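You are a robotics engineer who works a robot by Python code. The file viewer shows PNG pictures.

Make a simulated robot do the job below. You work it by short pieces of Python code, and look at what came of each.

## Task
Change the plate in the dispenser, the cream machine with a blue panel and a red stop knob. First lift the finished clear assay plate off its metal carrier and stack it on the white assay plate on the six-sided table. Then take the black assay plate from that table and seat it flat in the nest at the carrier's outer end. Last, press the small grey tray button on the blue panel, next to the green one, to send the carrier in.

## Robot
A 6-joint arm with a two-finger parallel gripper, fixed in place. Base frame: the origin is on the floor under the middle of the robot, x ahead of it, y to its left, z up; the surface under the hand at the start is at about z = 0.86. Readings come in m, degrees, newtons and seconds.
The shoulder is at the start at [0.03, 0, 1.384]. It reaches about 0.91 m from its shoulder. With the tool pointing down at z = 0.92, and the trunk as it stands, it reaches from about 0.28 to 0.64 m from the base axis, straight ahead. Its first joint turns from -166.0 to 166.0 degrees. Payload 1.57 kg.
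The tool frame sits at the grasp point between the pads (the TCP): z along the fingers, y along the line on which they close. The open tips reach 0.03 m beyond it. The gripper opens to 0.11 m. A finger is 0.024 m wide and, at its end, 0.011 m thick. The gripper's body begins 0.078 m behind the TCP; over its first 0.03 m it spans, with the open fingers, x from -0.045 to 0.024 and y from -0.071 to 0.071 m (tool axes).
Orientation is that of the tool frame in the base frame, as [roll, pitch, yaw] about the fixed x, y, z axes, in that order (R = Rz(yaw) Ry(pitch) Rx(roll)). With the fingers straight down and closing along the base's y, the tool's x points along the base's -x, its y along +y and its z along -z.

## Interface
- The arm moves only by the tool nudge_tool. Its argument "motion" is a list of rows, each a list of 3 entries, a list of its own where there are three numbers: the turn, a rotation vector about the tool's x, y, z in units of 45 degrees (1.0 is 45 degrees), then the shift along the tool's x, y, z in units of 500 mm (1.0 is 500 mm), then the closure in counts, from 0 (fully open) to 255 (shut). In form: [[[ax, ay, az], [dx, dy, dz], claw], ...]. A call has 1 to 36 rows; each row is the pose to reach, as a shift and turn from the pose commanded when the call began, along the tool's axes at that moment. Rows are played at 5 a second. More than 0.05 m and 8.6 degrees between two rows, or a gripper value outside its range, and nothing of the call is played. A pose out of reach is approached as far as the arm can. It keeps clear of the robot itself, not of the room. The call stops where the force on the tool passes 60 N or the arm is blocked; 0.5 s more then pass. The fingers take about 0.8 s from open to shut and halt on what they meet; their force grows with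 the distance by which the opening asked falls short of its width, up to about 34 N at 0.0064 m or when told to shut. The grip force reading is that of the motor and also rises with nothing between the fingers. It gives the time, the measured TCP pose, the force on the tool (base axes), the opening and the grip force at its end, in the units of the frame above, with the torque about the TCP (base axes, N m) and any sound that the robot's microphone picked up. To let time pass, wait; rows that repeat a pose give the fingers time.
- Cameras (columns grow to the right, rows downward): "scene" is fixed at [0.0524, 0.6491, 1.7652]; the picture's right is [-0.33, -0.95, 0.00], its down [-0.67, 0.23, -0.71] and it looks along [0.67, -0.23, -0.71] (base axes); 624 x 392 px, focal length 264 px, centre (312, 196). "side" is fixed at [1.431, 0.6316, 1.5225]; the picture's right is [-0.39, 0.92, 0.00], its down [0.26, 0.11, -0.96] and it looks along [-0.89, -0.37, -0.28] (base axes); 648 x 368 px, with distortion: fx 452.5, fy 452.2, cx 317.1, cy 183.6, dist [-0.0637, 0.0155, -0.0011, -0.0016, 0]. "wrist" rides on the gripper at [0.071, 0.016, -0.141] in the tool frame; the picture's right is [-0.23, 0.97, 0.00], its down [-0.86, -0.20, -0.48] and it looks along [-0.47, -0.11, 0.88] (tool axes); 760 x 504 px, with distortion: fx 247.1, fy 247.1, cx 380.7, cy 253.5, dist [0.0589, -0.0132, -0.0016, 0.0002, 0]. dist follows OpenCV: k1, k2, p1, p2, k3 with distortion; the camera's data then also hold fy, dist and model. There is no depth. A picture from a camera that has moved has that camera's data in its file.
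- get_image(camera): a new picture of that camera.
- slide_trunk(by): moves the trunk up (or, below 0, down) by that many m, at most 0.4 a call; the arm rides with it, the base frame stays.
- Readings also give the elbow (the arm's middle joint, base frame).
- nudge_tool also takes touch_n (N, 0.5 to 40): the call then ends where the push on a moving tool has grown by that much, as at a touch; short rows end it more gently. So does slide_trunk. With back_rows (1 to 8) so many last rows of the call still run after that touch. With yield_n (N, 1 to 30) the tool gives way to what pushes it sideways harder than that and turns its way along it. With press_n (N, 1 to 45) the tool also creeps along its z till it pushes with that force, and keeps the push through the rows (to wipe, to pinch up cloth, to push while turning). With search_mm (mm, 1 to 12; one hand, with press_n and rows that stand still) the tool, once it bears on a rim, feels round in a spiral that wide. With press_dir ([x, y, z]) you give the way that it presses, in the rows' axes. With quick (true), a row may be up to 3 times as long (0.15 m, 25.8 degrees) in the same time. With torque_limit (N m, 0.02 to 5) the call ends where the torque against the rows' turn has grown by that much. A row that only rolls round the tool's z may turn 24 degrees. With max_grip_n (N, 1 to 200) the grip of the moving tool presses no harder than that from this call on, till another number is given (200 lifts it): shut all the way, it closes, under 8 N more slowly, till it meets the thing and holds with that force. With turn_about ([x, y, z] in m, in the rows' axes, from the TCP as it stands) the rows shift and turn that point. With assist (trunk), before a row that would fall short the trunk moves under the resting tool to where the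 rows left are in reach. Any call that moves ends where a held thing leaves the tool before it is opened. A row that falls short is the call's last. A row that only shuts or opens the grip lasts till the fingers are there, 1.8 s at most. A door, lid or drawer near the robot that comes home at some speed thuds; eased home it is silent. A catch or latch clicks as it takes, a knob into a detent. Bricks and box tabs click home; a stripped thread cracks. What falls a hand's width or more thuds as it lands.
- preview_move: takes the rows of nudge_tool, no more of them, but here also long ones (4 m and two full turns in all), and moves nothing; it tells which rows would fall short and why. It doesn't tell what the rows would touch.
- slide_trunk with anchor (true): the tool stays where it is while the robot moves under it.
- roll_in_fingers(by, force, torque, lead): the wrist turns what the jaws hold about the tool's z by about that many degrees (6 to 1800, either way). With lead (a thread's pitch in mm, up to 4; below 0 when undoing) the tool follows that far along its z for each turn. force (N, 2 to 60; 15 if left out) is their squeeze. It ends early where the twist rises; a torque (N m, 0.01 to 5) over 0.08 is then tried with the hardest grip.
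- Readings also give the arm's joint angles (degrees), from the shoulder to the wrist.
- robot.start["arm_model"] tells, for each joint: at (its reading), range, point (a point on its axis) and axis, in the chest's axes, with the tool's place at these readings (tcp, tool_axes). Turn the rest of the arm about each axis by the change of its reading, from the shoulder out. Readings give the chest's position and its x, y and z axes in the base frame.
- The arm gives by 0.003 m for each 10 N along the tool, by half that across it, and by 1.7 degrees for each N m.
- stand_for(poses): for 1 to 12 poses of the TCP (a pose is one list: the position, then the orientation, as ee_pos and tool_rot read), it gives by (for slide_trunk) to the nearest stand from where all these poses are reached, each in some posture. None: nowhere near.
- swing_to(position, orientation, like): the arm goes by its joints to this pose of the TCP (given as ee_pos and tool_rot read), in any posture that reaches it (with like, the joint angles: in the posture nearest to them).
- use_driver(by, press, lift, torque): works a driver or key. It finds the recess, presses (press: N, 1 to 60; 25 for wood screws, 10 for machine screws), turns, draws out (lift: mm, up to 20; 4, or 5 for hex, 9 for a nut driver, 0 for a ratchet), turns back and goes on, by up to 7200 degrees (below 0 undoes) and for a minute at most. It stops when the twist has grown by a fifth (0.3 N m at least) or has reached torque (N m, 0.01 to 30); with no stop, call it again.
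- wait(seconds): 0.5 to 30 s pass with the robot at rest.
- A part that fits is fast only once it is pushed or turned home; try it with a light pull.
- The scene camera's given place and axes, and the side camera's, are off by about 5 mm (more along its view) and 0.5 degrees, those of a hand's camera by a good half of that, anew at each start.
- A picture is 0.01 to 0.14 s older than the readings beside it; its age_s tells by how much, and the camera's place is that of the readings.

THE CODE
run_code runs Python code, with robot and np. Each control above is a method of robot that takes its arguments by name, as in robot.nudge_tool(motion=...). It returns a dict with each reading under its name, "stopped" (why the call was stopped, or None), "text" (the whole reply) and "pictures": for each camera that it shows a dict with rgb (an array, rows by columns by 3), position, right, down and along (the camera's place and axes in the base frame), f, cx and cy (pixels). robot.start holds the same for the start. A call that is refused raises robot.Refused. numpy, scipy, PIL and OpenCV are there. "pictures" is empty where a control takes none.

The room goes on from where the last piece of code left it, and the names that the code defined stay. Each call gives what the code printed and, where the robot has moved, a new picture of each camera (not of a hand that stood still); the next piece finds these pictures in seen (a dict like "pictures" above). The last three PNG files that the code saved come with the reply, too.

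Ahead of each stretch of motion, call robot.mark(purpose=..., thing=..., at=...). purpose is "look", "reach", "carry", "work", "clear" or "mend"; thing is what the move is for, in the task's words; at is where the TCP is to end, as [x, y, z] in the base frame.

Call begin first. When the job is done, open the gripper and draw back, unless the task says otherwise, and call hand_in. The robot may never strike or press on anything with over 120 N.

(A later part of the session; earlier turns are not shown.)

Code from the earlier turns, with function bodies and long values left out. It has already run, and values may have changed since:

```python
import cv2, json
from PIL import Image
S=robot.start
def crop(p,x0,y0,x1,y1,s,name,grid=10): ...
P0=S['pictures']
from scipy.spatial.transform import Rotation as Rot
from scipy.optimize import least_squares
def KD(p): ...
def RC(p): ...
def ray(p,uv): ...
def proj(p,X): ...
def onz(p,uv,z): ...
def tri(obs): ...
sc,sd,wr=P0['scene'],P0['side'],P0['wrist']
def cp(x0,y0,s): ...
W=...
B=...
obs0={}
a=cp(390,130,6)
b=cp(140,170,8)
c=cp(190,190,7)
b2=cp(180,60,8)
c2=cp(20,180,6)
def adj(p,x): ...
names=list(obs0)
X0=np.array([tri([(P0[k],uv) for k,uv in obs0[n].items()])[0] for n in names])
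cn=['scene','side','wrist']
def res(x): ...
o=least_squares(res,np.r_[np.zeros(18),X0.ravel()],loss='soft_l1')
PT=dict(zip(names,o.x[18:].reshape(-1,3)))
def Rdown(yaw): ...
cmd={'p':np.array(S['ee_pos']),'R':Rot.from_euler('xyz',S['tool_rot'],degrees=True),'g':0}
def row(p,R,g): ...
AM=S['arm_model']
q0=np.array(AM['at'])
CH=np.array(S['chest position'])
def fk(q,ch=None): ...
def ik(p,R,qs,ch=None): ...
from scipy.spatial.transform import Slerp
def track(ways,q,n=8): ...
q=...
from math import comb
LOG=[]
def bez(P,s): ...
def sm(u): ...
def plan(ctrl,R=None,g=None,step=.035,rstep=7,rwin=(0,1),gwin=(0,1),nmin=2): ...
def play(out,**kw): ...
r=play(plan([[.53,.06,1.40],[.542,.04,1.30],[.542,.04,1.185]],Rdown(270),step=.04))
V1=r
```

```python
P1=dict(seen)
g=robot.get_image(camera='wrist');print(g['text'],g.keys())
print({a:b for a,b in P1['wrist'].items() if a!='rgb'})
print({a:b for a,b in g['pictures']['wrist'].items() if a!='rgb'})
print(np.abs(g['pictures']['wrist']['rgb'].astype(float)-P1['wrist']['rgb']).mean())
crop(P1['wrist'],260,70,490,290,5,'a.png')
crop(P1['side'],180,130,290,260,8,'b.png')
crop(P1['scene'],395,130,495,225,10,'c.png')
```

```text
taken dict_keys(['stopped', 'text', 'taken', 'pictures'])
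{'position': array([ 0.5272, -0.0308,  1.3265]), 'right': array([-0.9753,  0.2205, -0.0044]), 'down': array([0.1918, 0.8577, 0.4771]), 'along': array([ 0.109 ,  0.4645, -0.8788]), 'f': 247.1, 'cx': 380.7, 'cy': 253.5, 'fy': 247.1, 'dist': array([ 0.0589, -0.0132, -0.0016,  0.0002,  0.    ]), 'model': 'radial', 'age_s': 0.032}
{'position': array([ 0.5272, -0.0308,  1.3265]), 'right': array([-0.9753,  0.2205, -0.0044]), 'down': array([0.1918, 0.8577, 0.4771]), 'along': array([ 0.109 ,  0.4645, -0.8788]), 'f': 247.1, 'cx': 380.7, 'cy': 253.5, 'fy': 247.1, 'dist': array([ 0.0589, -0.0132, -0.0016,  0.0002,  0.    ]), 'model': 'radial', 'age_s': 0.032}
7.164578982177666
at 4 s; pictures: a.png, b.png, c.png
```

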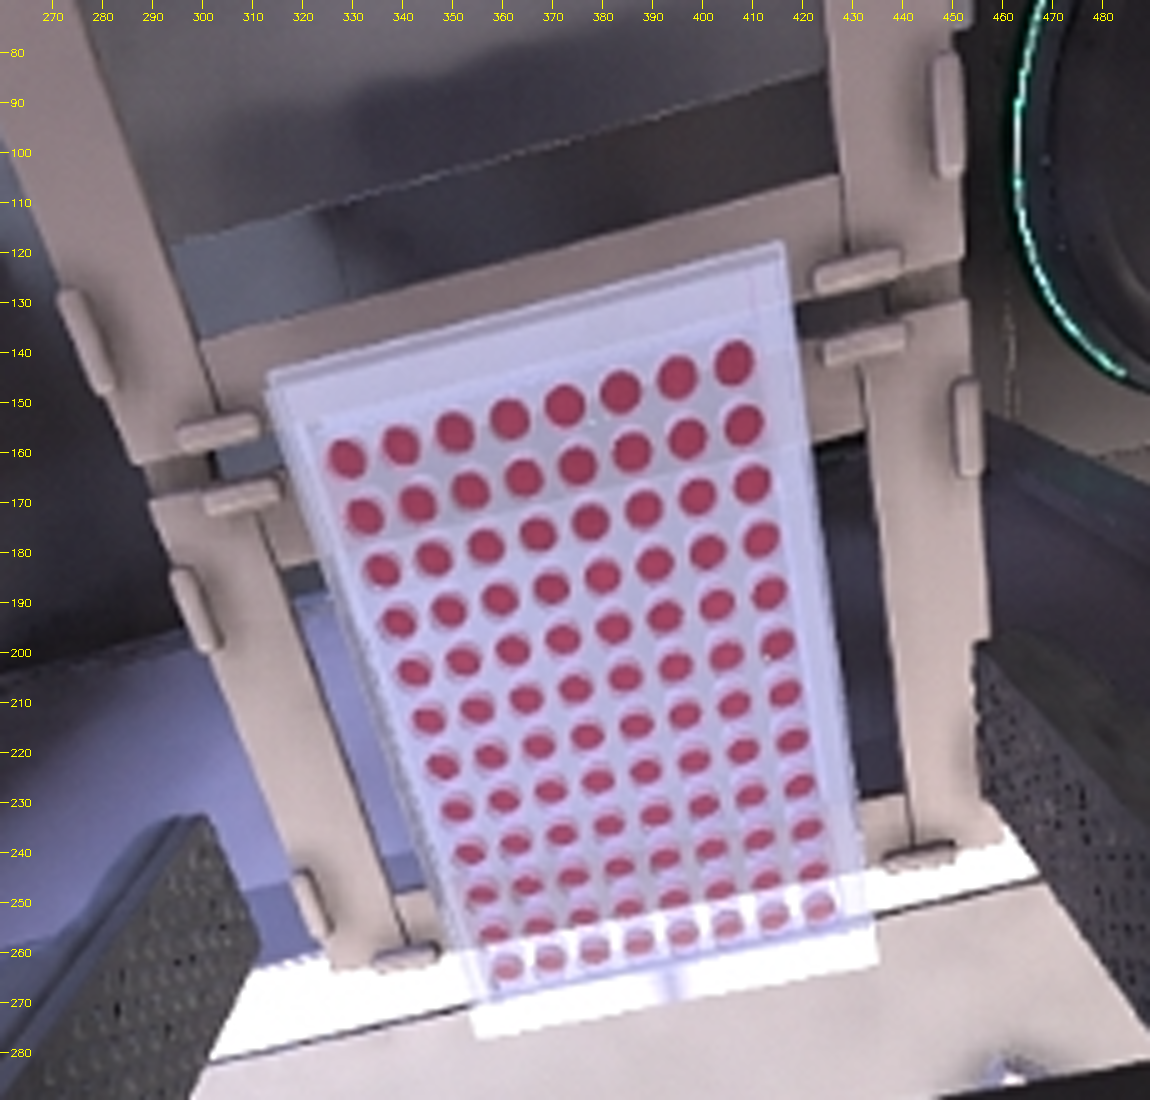

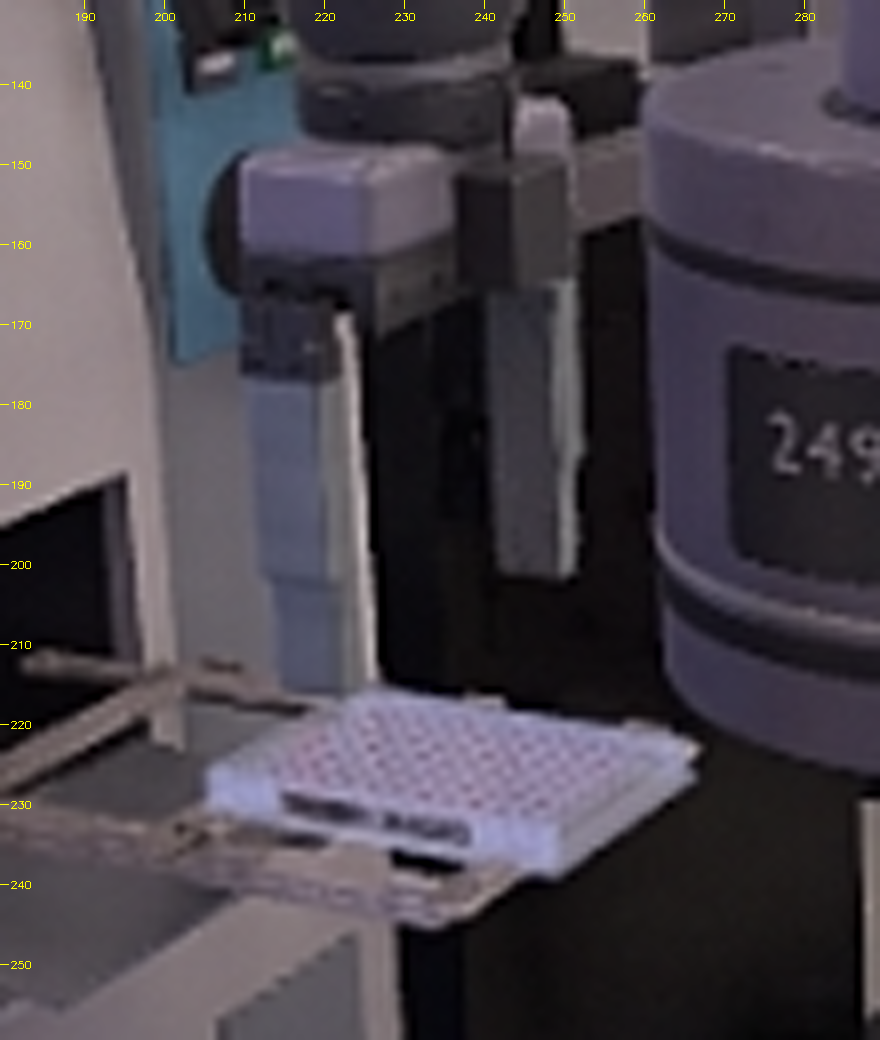

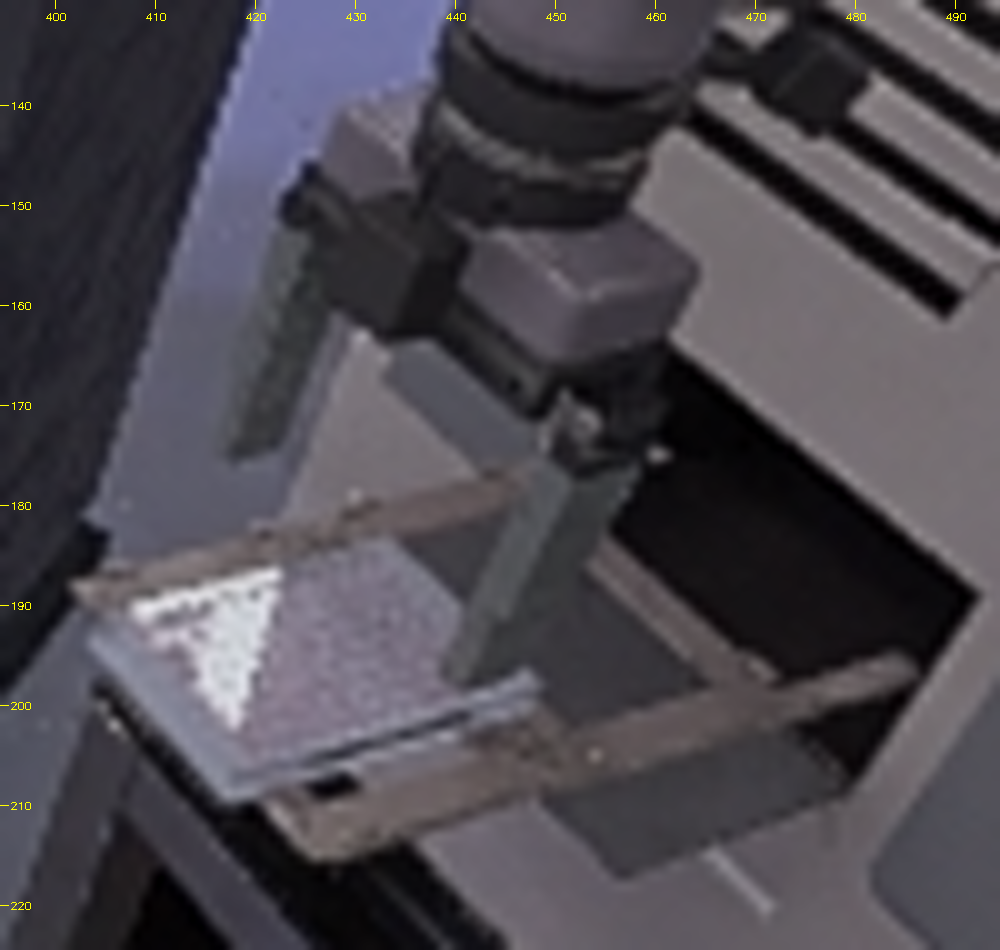

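```python
def top(p,z,cx,cy,w,h,name,res=.0002,yaw=0,gain=1,gam=1,draw=None):
    nx,ny=int(w/res),int(h/res)
    u,v=np.meshgrid((np.arange(nx)-nx/2)*res,(ny/2-np.arange(ny))*res)
    c,s=np.cos(np.radians(yaw)),np.sin(np.radians(yaw))
    X=np.stack([cx+c*u-s*v,cy+s*u+c*v,np.full_like(u,z)],-1)
    uv=fproj(p,X).astype(np.float32)
    im=cv2.remap(p['rgb'],uv[...,0],uv[...,1],cv2.INTER_CUBIC)
    im=np.clip(255*(im/255.*gain)**gam,0,255).astype(np.uint8)
    for k in range(-20,21):
        X_=int(nx/2+k*.01/res);Y_=int(ny/2-k*.01/res)
        cv2.line(im,(X_,0),(X_,8),(255,255,0),1);cv2.putText(im,str(k*10),(X_-10,20),0,.35,(255,255,0),1)
        cv2.line(im,(0,Y_),(8,Y_),(255,255,0),1);cv2.putText(im,str(k*10),(10,Y_+4),0,.35,(255,255,0),1)
    if draw:
        for (a,b) in draw: cv2.rectangle(im,(int(nx/2-a/2/res),int(ny/2-b/2/res)),(int(nx/2+a/2/res),int(ny/2+b/2/res)),(0,255,0),1)
    if name: Image.fromarray(im).save(name)
    return im
def fproj(p,X):
    K,D=KD(p);Xc=(np.asarray(X,float)-p['position'])@RC(p)
    x=Xc[...,0]/Xc[...,2];y=Xc[...,1]/Xc[...,2];r2=x*x+y*y
    k=1+D[0]*r2+D[1]*r2**2+D[4]*r2**3
    return np.stack([K[0,0]*(x*k+2*D[2]*x*y+D[3]*(r2+2*x*x))+K[0,2],K[1,1]*(y*k+D[2]*(r2+2*y*y)+2*D[3]*x*y)+K[1,2]],-1)
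w1=P1['wrist']
GRID=np.array([[(i-5.5)*.009,(j-3.5)*.009,0] for i in range(12) for j in range(8)])
def wells(p,corners,score,rad=4):
    K,D=KD(p)
    n=cv2.undistortPoints(np.array([corners],float),K,D)[:,0]
    H=cv2.getPerspectiveTransform(GRID[[0,7,95,88],:2].astype(np.float32),n.astype(np.float32))
    g=cv2.perspectiveTransform(GRID[None,:,:2].copy(),H)[0]
    uv=cv2.projectPoints(np.c_[g,np.ones(96)],np.zeros(3),np.zeros(3),K,D)[0][:,0]
    out=[]
    for k in range(96):
        d=np.stack(np.meshgrid(np.linspace(-.0045,.0045,31),np.linspace(-.0045,.0045,31)),-1).reshape(-1,2);d=d[np.hypot(*d.T)<.0045]
        c=GRID[k,:2].copy()
        def toimg(xy):
            g=cv2.perspectiveTransform(xy[None].copy(),H)[0]
            return cv2.projectPoints(np.c_[g,np.ones(len(g))],np.zeros(3),np.zeros(3),K,D)[0][:,0]
        for it in range(3):
            u=toimg(c+d).astype(np.float32)
            v=cv2.remap(score.astype(np.float32),u[None,:,0].copy(),u[None,:,1].copy(),cv2.INTER_LINEAR)[0]
            w=np.clip(v-(np.percentile(v,10)+np.percentile(v,95))/2,0,None);c=c+(w@d)/w.sum()
        out.append(toimg(c[None])[0])
    return np.array(out)
a=cp(260,70,5)
im=w1['rgb'].astype(float)
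uvC1=wells(w1,[a(347,458),a(734,363),a(819,908),a(507,967)],-im[...,1])
def fitgrid(p,uv,x0,full=False,sel=slice(None)):
    def f(x):
        R=Rot.from_euler('zxy',[x[3],*(x[4:] if full else (0,0))],degrees=True)
        return (fproj(p,R.apply(GRID)+x[:3])-uv)[sel].ravel()
    o=least_squares(f,np.r_[x0,[0,0] if full else []],loss='soft_l1',f_scale=.3);return o.x,np.std(o.fun)
print(fitgrid(w1,uvC1,[.542,.04,1.11,90],sel=slice(0,80)),fitgrid(w1,uvC1,[.542,.04,1.11,90],True,sel=slice(0,80)))
for z in (1.11,1.113,1.116):
    print([onz(w1,a(*u),z) for u in [(267,374),(783,241),(879,962),(476,1039)]])
top(w1,1.113,.542,.04,.2,.2,'a.png')
crop(w1,270,215,330,275,14,'b.png');crop(w1,440,180,500,240,14,'c.png')
print(fk(np.array(V1['joint angles']))[0],fk(np.array(V1['joint angles']))[1].as_euler('xyz',degrees=True))
```

```text
(array([ 0.544 ,  0.0394,  1.1142, 89.9533]), np.float64(0.05502407296535283)) (array([ 0.544 ,  0.0394,  1.1143, 89.9386, -0.1978, -0.06  ]), np.float64(0.05224253734361744))
[array([ 0.5849, -0.0244,  1.11  ]), array([ 0.5022, -0.0245,  1.11  ]), array([0.5023, 0.1051, 1.11  ]), array([0.587 , 0.1055, 1.11  ])]
[array([ 0.5841, -0.0245,  1.113 ]), array([ 0.5025, -0.0246,  1.113 ]), array([0.5026, 0.1033, 1.113 ]), array([0.5862, 0.1036, 1.113 ])]
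[array([ 0.5833, -0.0246,  1.116 ]), array([ 0.5029, -0.0246,  1.116 ]), array([0.503 , 0.1014, 1.116 ]), array([0.5854, 0.1017, 1.116 ])]
[0.5443 0.0404 1.1853] [-179.8573   -0.1289  -89.5817]
at 4 s; pictures: a.png, b.png, c.png
```

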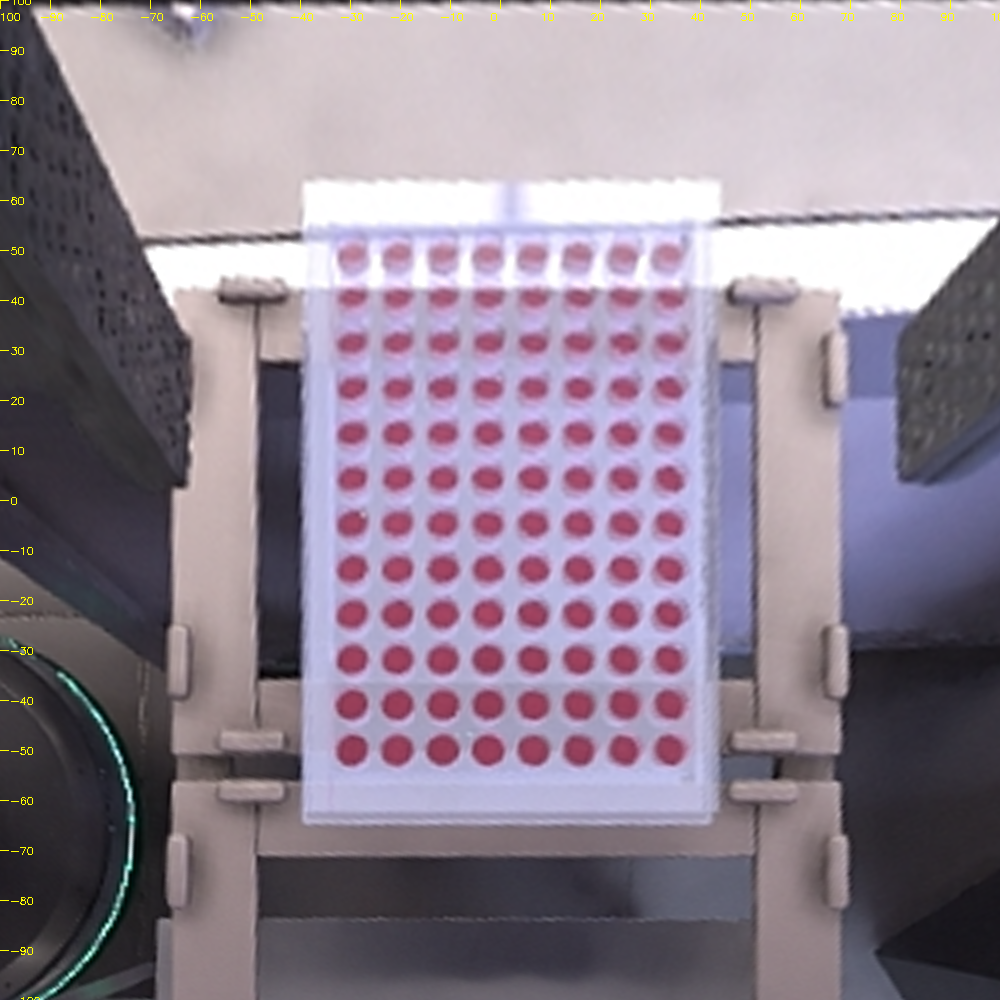

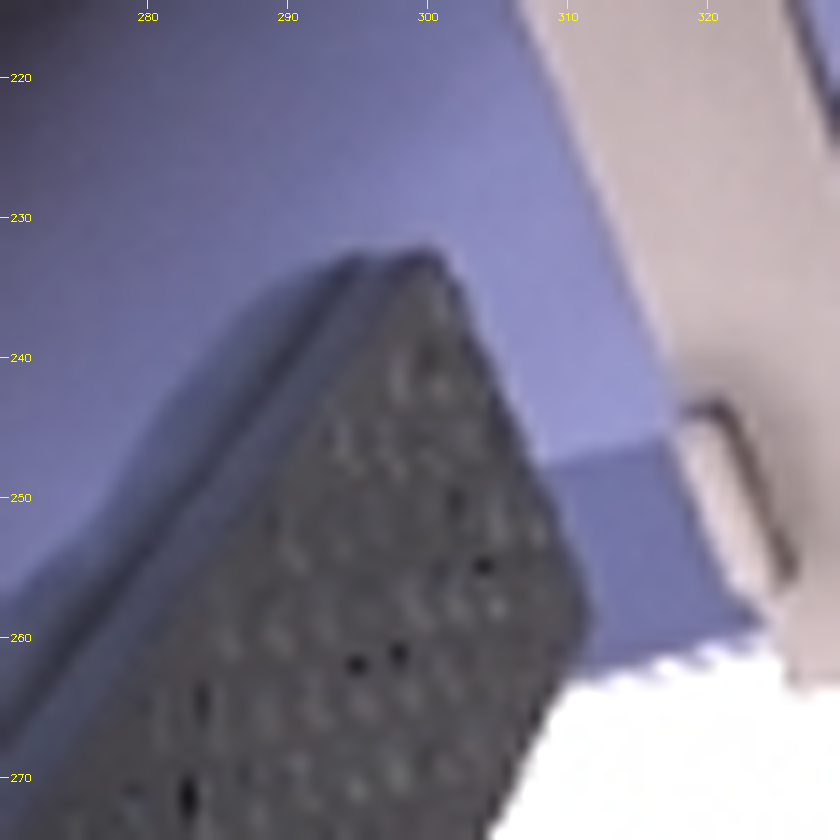

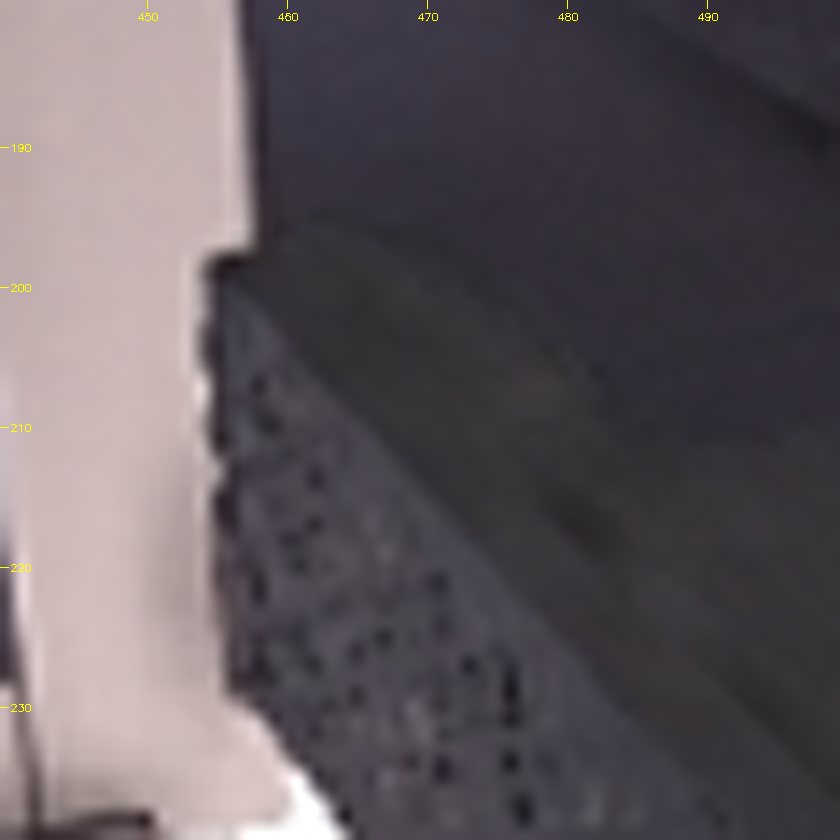

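```python
b=cp(270,215,14);c=cp(440,180,14)
FT=[b(438,248),b(597,622),c(200,259),c(226,695)]
for z in (1.152,1.1555,1.159):
    X=np.array([onz(w1,u,z) for u in FT]);print(z,X[:,:2].tolist(),X.mean(0),np.linalg.norm(X[0]-X[2]),np.linalg.norm(X[1]-X[3]))
for rr,p in ((S,P0['wrist']),(V1,w1)):
    tp,tR,_=fk(np.array(rr['joint angles']))
    print(tR.inv().apply(p['position']-tp),(tR.inv().as_matrix()@RC(p)).T.tolist())
# carrier tabs, from both wrist pictures
c=cp(190,190,7);a=cp(260,70,5)
print(tri([(wr,c(570,342)),(w1,a(783,241))]),tri([(wr,c(932,257)),(w1,a(879,962))]),tri([(wr,c(1010,466)),(w1,a(476,1039))]),tri([(wr,c(1000,533)),(w1,a(333,970))]))
top(w1,1.100,.544,.04,.2,.2,'a.png',draw=[(.1278,.0855)])
```

```text
1.152 [[0.6043684711669118, 0.030088949012715756], [0.6042119559887212, 0.05421157707972322], [0.48833121416388153, 0.02906491570444538], [0.4888409683470782, 0.05337679399739494]] [0.5464 0.0417 1.152 ] 0.11604177548195198 0.11537400769758627
1.1555 [[0.6028206794816156, 0.02886768069440912], [0.6026673035763399, 0.05250647381451385], [0.4891108173181877, 0.02786418673616136], [0.4896103472054463, 0.05168843423240418]] [0.5461 0.0402 1.1555] 0.1137142900138325 0.11305991585264888
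1.159 [[0.6012728877963193, 0.027646412376102478], [0.6011226511639587, 0.05080137054930447], [0.48989042047249376, 0.026663457767877333], [0.49037972606381436, 0.050000074467413426]] [0.5457 0.0388 1.159 ] 0.11138680454571308 0.1107458240077116
[ 0.0703  0.0158 -0.1417] [[-0.2283805124392416, 0.9735699989042427, 0.0019490437609530975], [-0.8544705881570315, -0.19948183043778484, -0.47967386138893114], [-0.4666072818897773, -0.11121356283647912, 0.8774446922334483]]
[ 0.0714  0.0172 -0.1411] [[-0.22766234217595677, 0.9737390410227327, 0.0014621706765317846], [-0.8551724270155953, -0.19922264360363096, -0.47852947489975733], [-0.4656715344824228, -0.11019354910207019, 0.8780702726485371]]
(array([ 0.5017, -0.025 ,  1.1113]), [0.8, 0.8]) (array([0.5009, 0.1037, 1.1108]), [1.8, 1.8]) (array([0.5836, 0.1032, 1.1115]), [3.0, 3.0]) (array([0.6129, 0.0869, 1.1013]), [1.2, 1.2])
at 4 s; pictures: a.png
```

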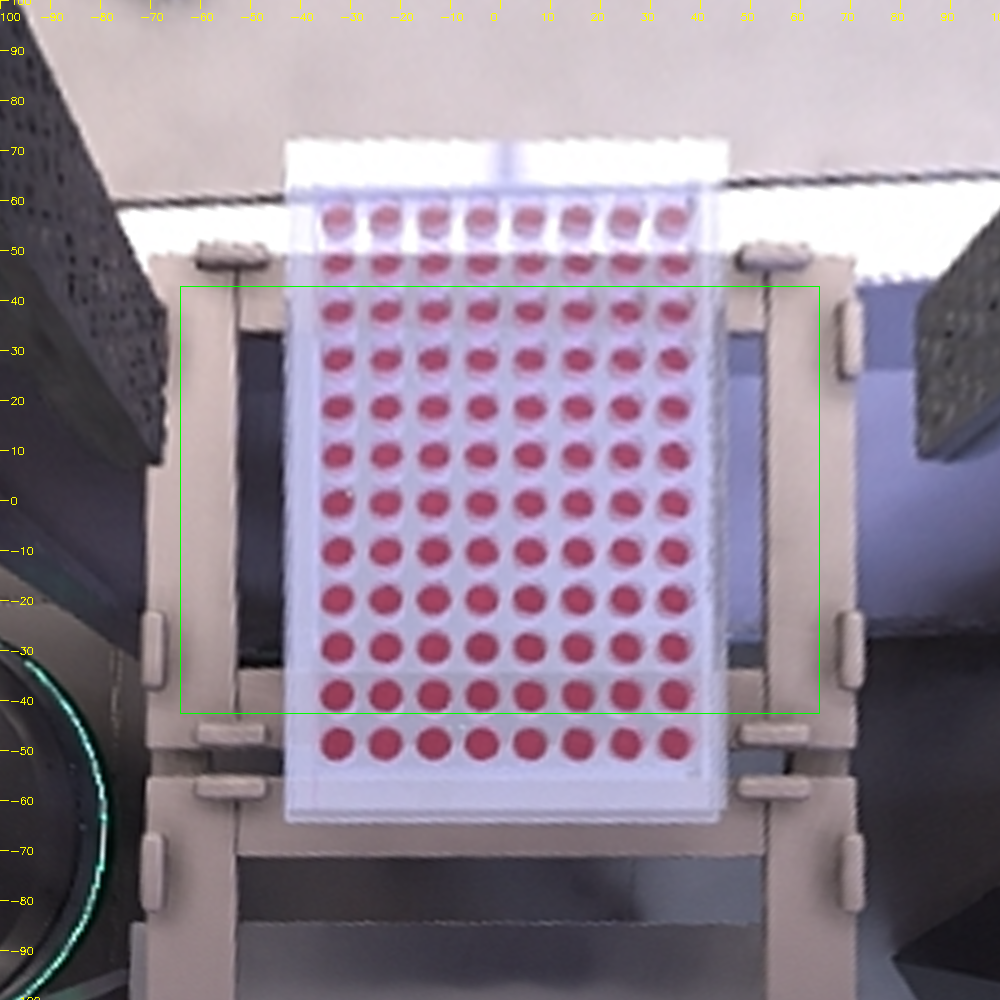

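```python
Rtc=np.array([[-0.228,0.9737,0.0015],[-0.8548,-0.1994,-0.4791],[-0.4661,-0.1107,0.8778]]).T
u_,s_,vt_=np.linalg.svd(Rtc);Rtc=u_@vt_;ptc=np.array([.071,.016,-.141])
def toolof(p):
    R=RC(p)@Rtc.T;return p['position']-R@ptc,R
print(toolof(wr)[0],Rot.from_matrix(toolof(wr)[1]).as_euler('xyz',degrees=True),toolof(w1)[0],Rot.from_matrix(toolof(w1)[1]).as_euler('xyz',degrees=True))
def adjw(p,x):
    tp,R=toolof(p);return adj(p,np.r_[R@x[:3],R@x[3:]])
views={'scene':sc,'side':sd,'wrist':wr,'w1':w1}
obs={k:dict(v) for k,v in obs0.items()}
a=cp(260,70,5);c=cp(190,190,7)
obs['C0']['w1']=a(879,962);obs['C1']['w1']=a(476,1039);obs['C2']['w1']=a(783,241);obs['C3']['w1']=a(267,374);obs['railtipF']['w1']=a(333,970)
# grids: name -> list of (view, idx, uv, sigma)
grids={'clear':dict(x0=[.544,.0394,1.114,90],o=[('w1',np.arange(80),uvC1[:80],.3),('wrist',np.array([95,88,7]),np.array([c(896,301),c(958,460),c(615,361)]),.3)])}
c3=cp(380,10,6)
uvW0=wells(wr,[c3(164,866),c3(221,724),c3(412,809),c3(347,942)],-wr['rgb'].astype(float).mean(2))
b=cp(345,260,10)
uvWs=wells(sd,[b(184,504),b(372,432),b(628,605),b(438,686)],-sd['rgb'].astype(float).mean(2))
print(fitgrid(wr,uvW0,[.427,.4,.872,56]),fitgrid(sd,uvWs,[.427,.4,.872,56]))
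grids['white']=dict(x0=[.427,.4,.872,56],o=[('wrist',np.arange(96),uvW0,.6),('side',np.arange(96),uvWs,1.)])
b=cp(180,130,8);a=cp(395,130,10)
# tool-fixed points: pad tip corners (sx,sy)
tobs=[('w1','w1',(1,-1),FT[0],1.),('w1','w1',(-1,-1),FT[1],1.),('w1','w1',(1,1),FT[2],1.),('w1','w1',(-1,1),FT[3],1.),
      ('side','w1',(1,1),b(497,573),.5),('side','w1',(-1,1),b(560,579),.5),('scene','w1',(-1,-1),a(232,464),.7),('scene','w1',(1,-1),a(278,453),.7)]
def BA(verbose=True):
    names=list(obs);gn=list(grids);wv=[k for k in views if k not in('scene','side')]
    X0=np.array([tri([(views[k],uv) for k,uv in obs[n].items()])[0] for n in names])
    def unpack(x):
        cs={'scene':adj(sc,x[:6]),'side':adj(sd,x[6:12])};i=21
        for k in wv: cs[k]=adj(adjw(views[k],x[12:18]),x[i:i+6]);i+=6
        G=x[i:i+4*len(gn)].reshape(-1,4);X=x[i+4*len(gn):].reshape(-1,3);return cs,G,X
    def res(x):
        cs,G,X=unpack(x);r=[]
        for n,Xi in zip(names,X):
            for k,uv in obs[n].items(): r.append((fproj(cs[k],Xi)-uv)/0.6)
        for n,gx in zip(gn,G):
            Pw=Rot.from_euler('z',gx[3],degrees=True).apply(GRID)+gx[:3]
            for k,idx,uv,s in grids[n]['o']: r.append(((fproj(cs[k],Pw[idx])-uv)/s).ravel())
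        for k,tv,(sx,sy),uv,s in tobs:
            tp,R=toolof(views[tv]);r.append((fproj(cs[k],tp+R@[sx*(.012+x[18]),sy*(.0552+x[19]),.03+x[20]])-uv)/s)
        for i,s in enumerate([1,1,.55]): r+=[x[6*i:6*i+3]/(.005*s),x[6*i+3:6*i+6]/(np.radians(.5)*s)]
        r.append(x[18:21]/[.001,.001,.001])
        for j in range(len(wv)): r+=[x[21+6*j:24+6*j]/.0004,x[24+6*j:27+6*j]/np.radians(.06)]
        return np.concatenate(r)
    o=least_squares(res,np.r_[np.zeros(21+6*len(wv)),np.array([grids[n]['x0'] for n in gn]).ravel(),X0.ravel()],loss='soft_l1',x_scale='jac')
    cs,G,X=unpack(o.x);sdv=np.sqrt(np.diag(np.linalg.inv(o.jac.T@o.jac)))
    if verbose: print(o.x[:18].reshape(3,6),'sd',sdv[12:18],'finger',o.x[18:21],np.std(o.fun));print(dict(zip(gn,G)))
    return o.x,cs,dict(zip(gn,G)),dict(zip(names,X))
x,CS,GP,PT=BA()
for n in ['C0','C1','C2','C3','railtipF','railtipN','tray','s1']: print(n,PT[n])
```

```text
[0.3862 0.269  1.5054] [179.9356   0.0835 179.9373] [0.543  0.0399 1.1853] [-179.8728   -0.1621  -89.5602]
(array([ 0.425 ,  0.395 ,  0.8771, 55.5496]), np.float64(0.04822242172118453)) (array([ 0.432 ,  0.3989,  0.8781, 55.5929]), np.float64(0.1347860490973305))
[[ 0.0061 -0.0029 -0.0015 -0.0044  0.     -0.0183]
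 [-0.0036  0.002  -0.0036 -0.0053 -0.0011 -0.0013]
 [-0.0001  0.0027  0.0013 -0.0006 -0.0012  0.0026]] sd [0.0008 0.0008 0.0014 0.0021 0.0023 0.003 ] finger [-0.0002  0.0007 -0.0004] 0.3611235974859972
{'clear': array([ 0.5413,  0.0398,  1.113 , 89.8046]), 'white': array([ 0.4265,  0.3982,  0.8731, 55.3994])}
C0 [0.4999 0.1044 1.111 ]
C1 [0.5833 0.1037 1.1126]
C2 [ 0.4998 -0.0239  1.1122]
C3 [ 0.5807 -0.0241  1.1133]
railtipF [0.6126 0.0884 1.0982]
railtipN [0.4736 0.0892 1.0979]
tray [ 0.4054 -0.1294  1.296 ]
s1 [0.2639 0.325  0.8596]
at 4 s; pictures: none, as the robot has not moved
```

```python
def sync(p=None):
    p=p or robot.get_image(camera='wrist')['pictures']['wrist']
    tp,R=toolof(p);print('sync by',tp-cmd['p'],(Rot.from_matrix(R)*cmd['R'].inv()).as_rotvec(degrees=True));cmd['p'],cmd['R']=tp,Rot.from_matrix(R)
def gcount(gap): return 255*(1-gap/.11)
sync(w1)
robot.mark(purpose='reach',thing='clear assay plate',at=[.5413,.0398,1.1318])
out=plan([[.5413,.0398,1.16],[.5413,.0398,1.1318]],Rdown(269.8),gcount(.102),step=.014)
r=play(out)
if not r['stopped'] and abs(r['contact_force'][2])<3:
    r=play([(cmd['p'],cmd['R'],255)]*2,max_grip_n=20)
```

```text
sync by [ 0.001  -0.0001  0.0003] [-0.1617 -0.1278  0.44  ]
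None | clock: 6.1
ee_pos: [0.5414, 0.0408, 1.1325]
tool_rot: [179.8, 0.4, -90.5]
contact_force: [-0.2, 0.0, 0.7]
wrist_torque: [-0.01, -0.01, 0.02]
finger_gap: 0.101
gripper_force: 0.2
joint angles: [-4.4, 47.3, 0.0, 91.5, -12.1, 47.9, -98.0]
elbow: [0.3055, 0.0191, 1.5888]
joints allow a turn about the tool's z of: [270.0, -70.0]
trunk travel left (down, up): [-0.377, 0.213]
chest position: [0.0003, 0.0005, 1.3839]
chest axes: [[1.0, 0.0, 0.0], [0.0, 1.0, 0.0], [0.0, 0.0, 1.0]]
None | clock: 7.5
ee_pos: [0.5416, 0.0409, 1.133]
tool_rot: [179.9, 0.4, -90.4]
contact_force: [0.0, -1.1, -0.2]
mean force: [0.34, 0.34, 1.26]
wrist_torque: [0.01, -0.03, -0.03]
finger_gap: 0.0807
gripper_force: 20.0
joint angles: [-4.4, 47.3, 0.0, 91.5, -12.1, 47.9, -97.9]
elbow: [0.3055, 0.0191, 1.5888]
joints allow a turn about the tool's z of: [270.0, -70.0]
trunk travel left (down, up): [-0.377, 0.213]
chest position: [0.0003, 0.0005, 1.3839]
chest axes: [[1.0, 0.0, 0.0], [0.0, 1.0, 0.0], [0.0, 0.0, 1.0]]
at 8 s; pictures: scene, wrist, side
```

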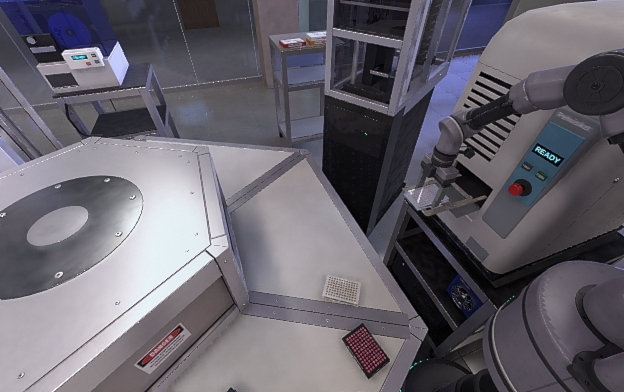

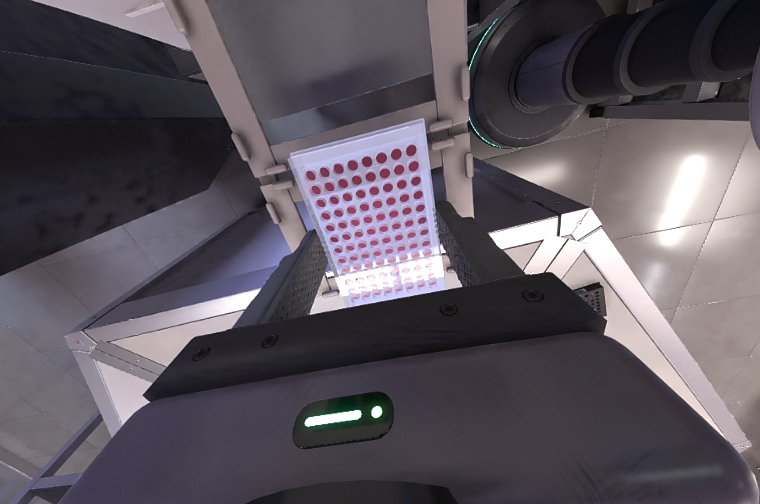

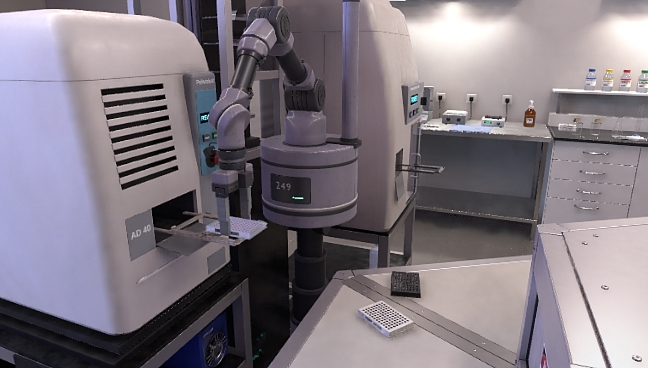

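```python
def avg(cam,n=4):
    ps=[robot.get_image(camera=cam)['pictures'][cam] for _ in range(n)]
    p=dict(ps[-1]);p['rgb']=np.mean([q['rgb'] for q in ps],0).round().astype(np.uint8);return p
def eul(R): return Rot.from_matrix(R).as_euler('xyz',degrees=True)
w2=avg('wrist');s2=avg('side')
print(toolof(w2)[0],eul(toolof(w2)[1]))
crop(w2,220,60,500,320,4,'a.png')
crop(s2,190,190,280,255,12,'b.png')
w2a=adjw(w2,x[12:18])
top(w2a,1.113,.5413,.0398,.2,.2,'c.png',draw=[(.0855,.1278)])
Pw=Rot.from_euler('z',89.8,degrees=True).apply(GRID)+[.5413,.0398,1.113]
uvC2=wells(w2,fproj(w2a,Pw[[0,7,95,88]]),-w2['rgb'][...,1].astype(float))
print(fitgrid(w2a,uvC2,[.542,.04,1.11,90],sel=slice(0,56)),fitgrid(w2a,uvC2,[.542,.04,1.11,90],True,sel=slice(0,56)))
```

```text
[0.5404 0.0408 1.1343] [179.8397   0.2235 -90.4617]
(array([ 0.5401,  0.0404,  1.1146, 89.4173]), np.float64(0.05122449076425387)) (array([ 0.5401,  0.0404,  1.1146, 89.4215, -0.187 ,  0.0769]), np.float64(0.04760970072156512))
at 8 s; pictures: a.png, b.png, c.png
```

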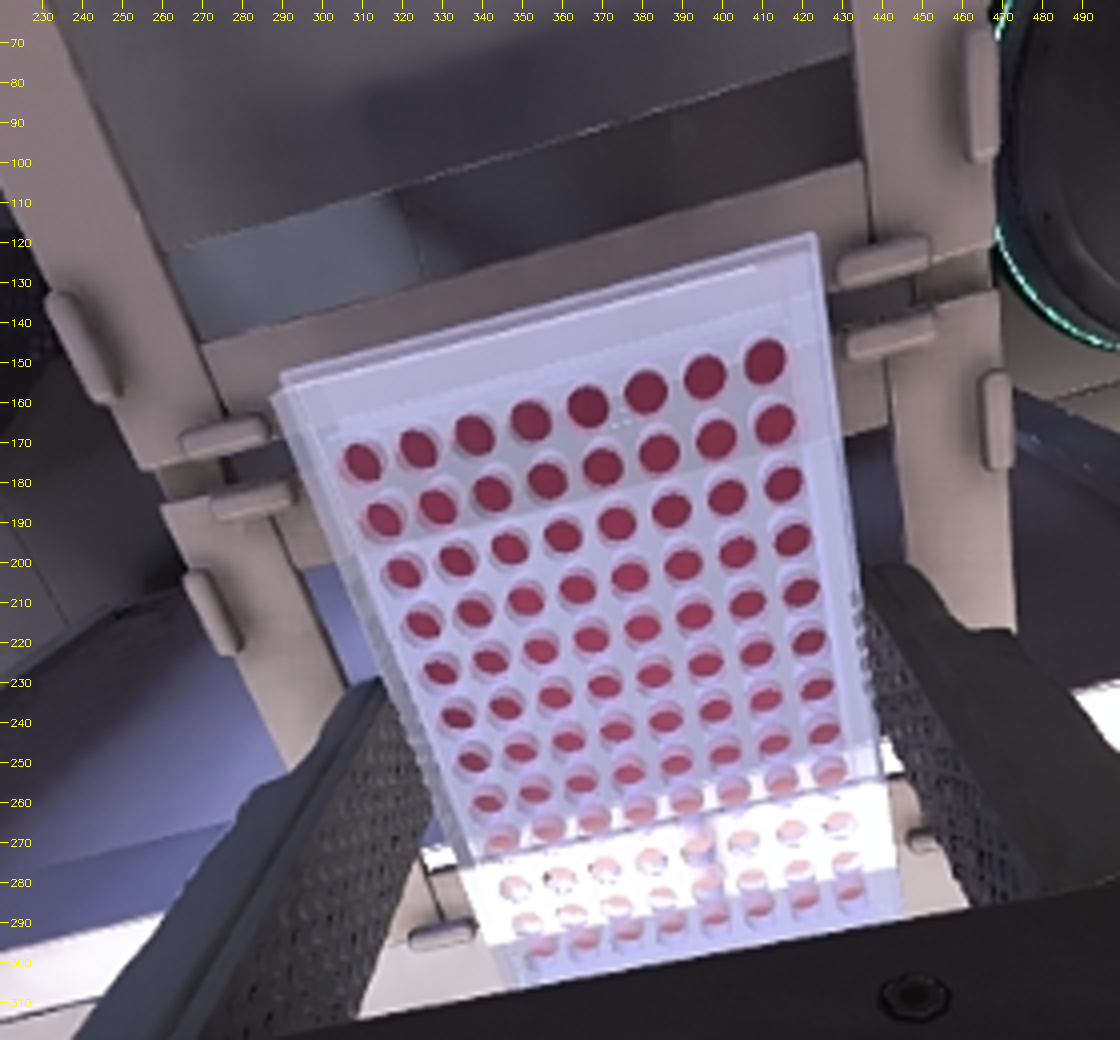

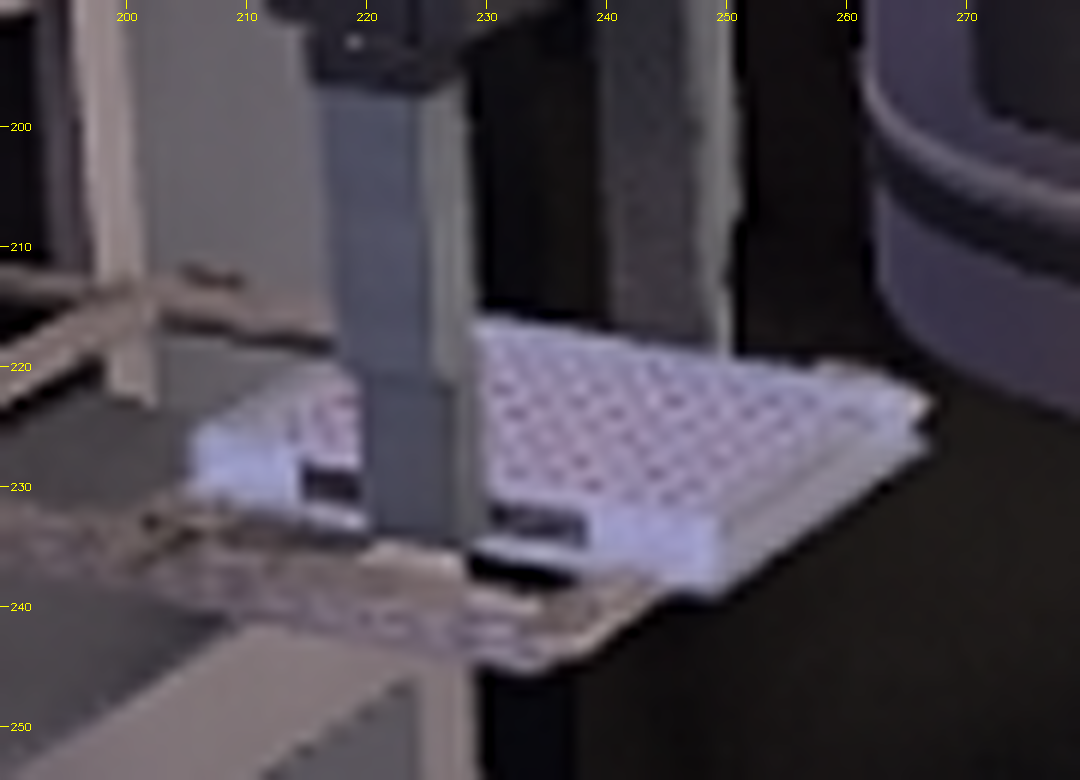

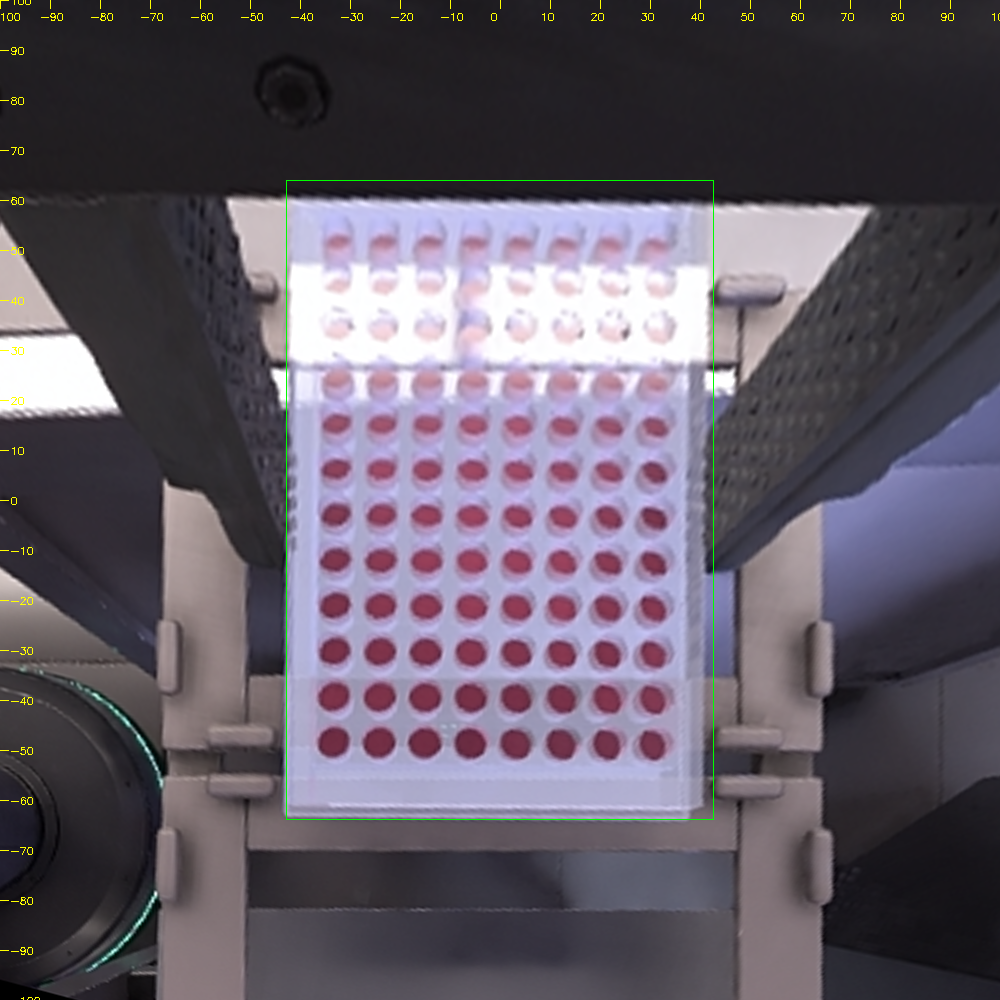

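```python
cmd['p']=np.array([.5412,.0405,1.1328]);cmd['R']=Rot.from_euler('xyz',[179.87,.3,-90.43],degrees=True)
out=plan([[.5412,.0405,1.20],[.5412,.0405,1.23],[.46,.36,1.22],[.4265,.3982,1.08],[.4265,.3982,.932]],Rdown(235.4),step=.028,rwin=(.1,.85))
print(len(out));print(np.array([o[0] for o in out])[:14])
robot.mark(purpose='carry',thing='clear assay plate',at=[.4265,.3982,.907])
r=play(out)
```

```text
24
[[0.5412 0.0405 1.1383]
 [0.541  0.0411 1.1516]
 [0.5395 0.0472 1.1717]
 [0.5341 0.0674 1.1889]
 [0.5272 0.0929 1.1964]
 [0.5199 0.1193 1.1987]
 [0.5124 0.1457 1.1978]
 [0.5048 0.1719 1.1944]
 [0.4972 0.1978 1.189 ]
 [0.4896 0.2232 1.1816]
 [0.4819 0.2479 1.1723]
 [0.4744 0.2718 1.161 ]
 [0.4669 0.2946 1.1477]
 [0.4597 0.3161 1.1321]]
None | clock: 12.8
ee_pos: [0.4287, 0.3993, 0.9326]
tool_rot: [-180.0, 0.2, -124.7]
contact_force: [0.2, -0.2, -0.7]
wrist_torque: [-0.02, 0.01, 0.01]
finger_gap: 0.0806
gripper_force: 19.6
joint angles: [-45.0, 80.2, 0.0, 63.2, -11.1, 42.3, -21.1]
elbow: [0.2724, 0.2474, 1.4073]
joints allow a turn about the tool's z of: [190.0, -150.0]
trunk travel left (down, up): [-0.377, 0.213]
chest position: [0.0004, 0.0004, 1.3839]
chest axes: [[1.0, 0.0, 0.0], [0.0, 1.0, 0.0001], [0.0, -0.0001, 1.0]]
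at 13 s; pictures: scene, wrist, side
```

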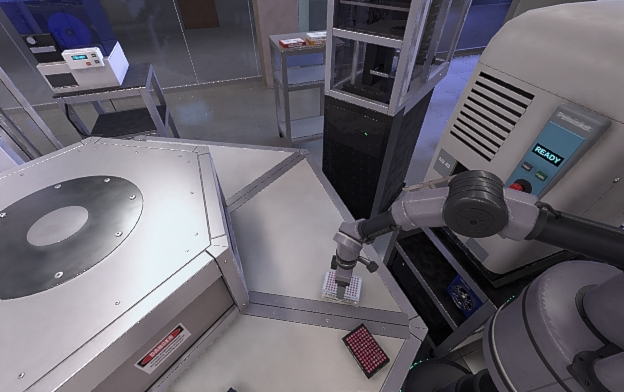

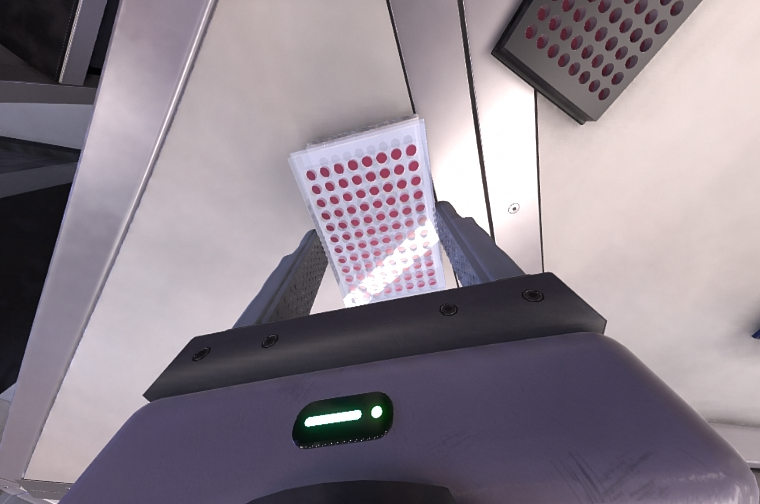

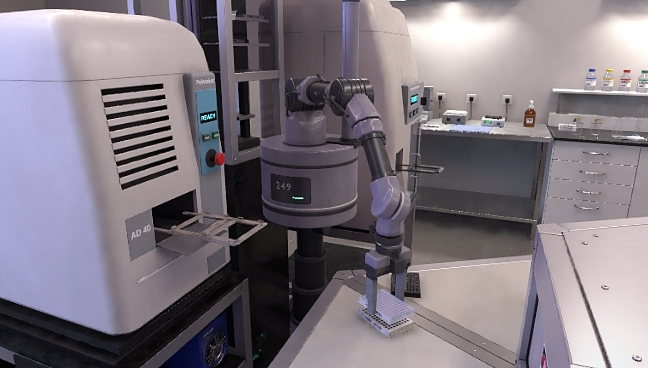

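```python
w3=avg('wrist',8);s3=avg('side',8);c3_=avg('scene',8)
print(toolof(w3)[0],eul(toolof(w3)[1]),fk(np.array(r['joint angles']))[0])
crop(w3,275,100,455,230,6,'a.png')
crop(s3,345,270,435,345,12,'b.png')
w3a=adjw(w3,x[12:18])
top(w3a,.8735,.4265,.3982,.14,.18,'c.png',yaw=145.4,gam=3,gain=1.1)
uvC3=wells(w3,uvC2[[0,7,95,88]],-w3['rgb'][...,1].astype(float))
print(np.abs(uvC3-uvC2)[:56].mean())
print(fitgrid(w3a,uvC3,[.4265,.398,.91,55],sel=slice(0,56)),fitgrid(w3a,uvC3,[.4265,.398,.91,55],True,sel=slice(0,56)))
```

```text
[0.4282 0.3975 0.9307] [-179.9735    0.1712 -124.577 ] [0.4289 0.3986 0.9307]
0.17678543581294015
(array([ 0.4277,  0.3972,  0.9109, 55.3353]), np.float64(0.43230284354700854)) (array([ 0.4278,  0.3972,  0.9107, 55.2381, -0.4294, -0.5135]), np.float64(0.4240455145279834))
at 13 s; pictures: a.png, b.png, c.png
```

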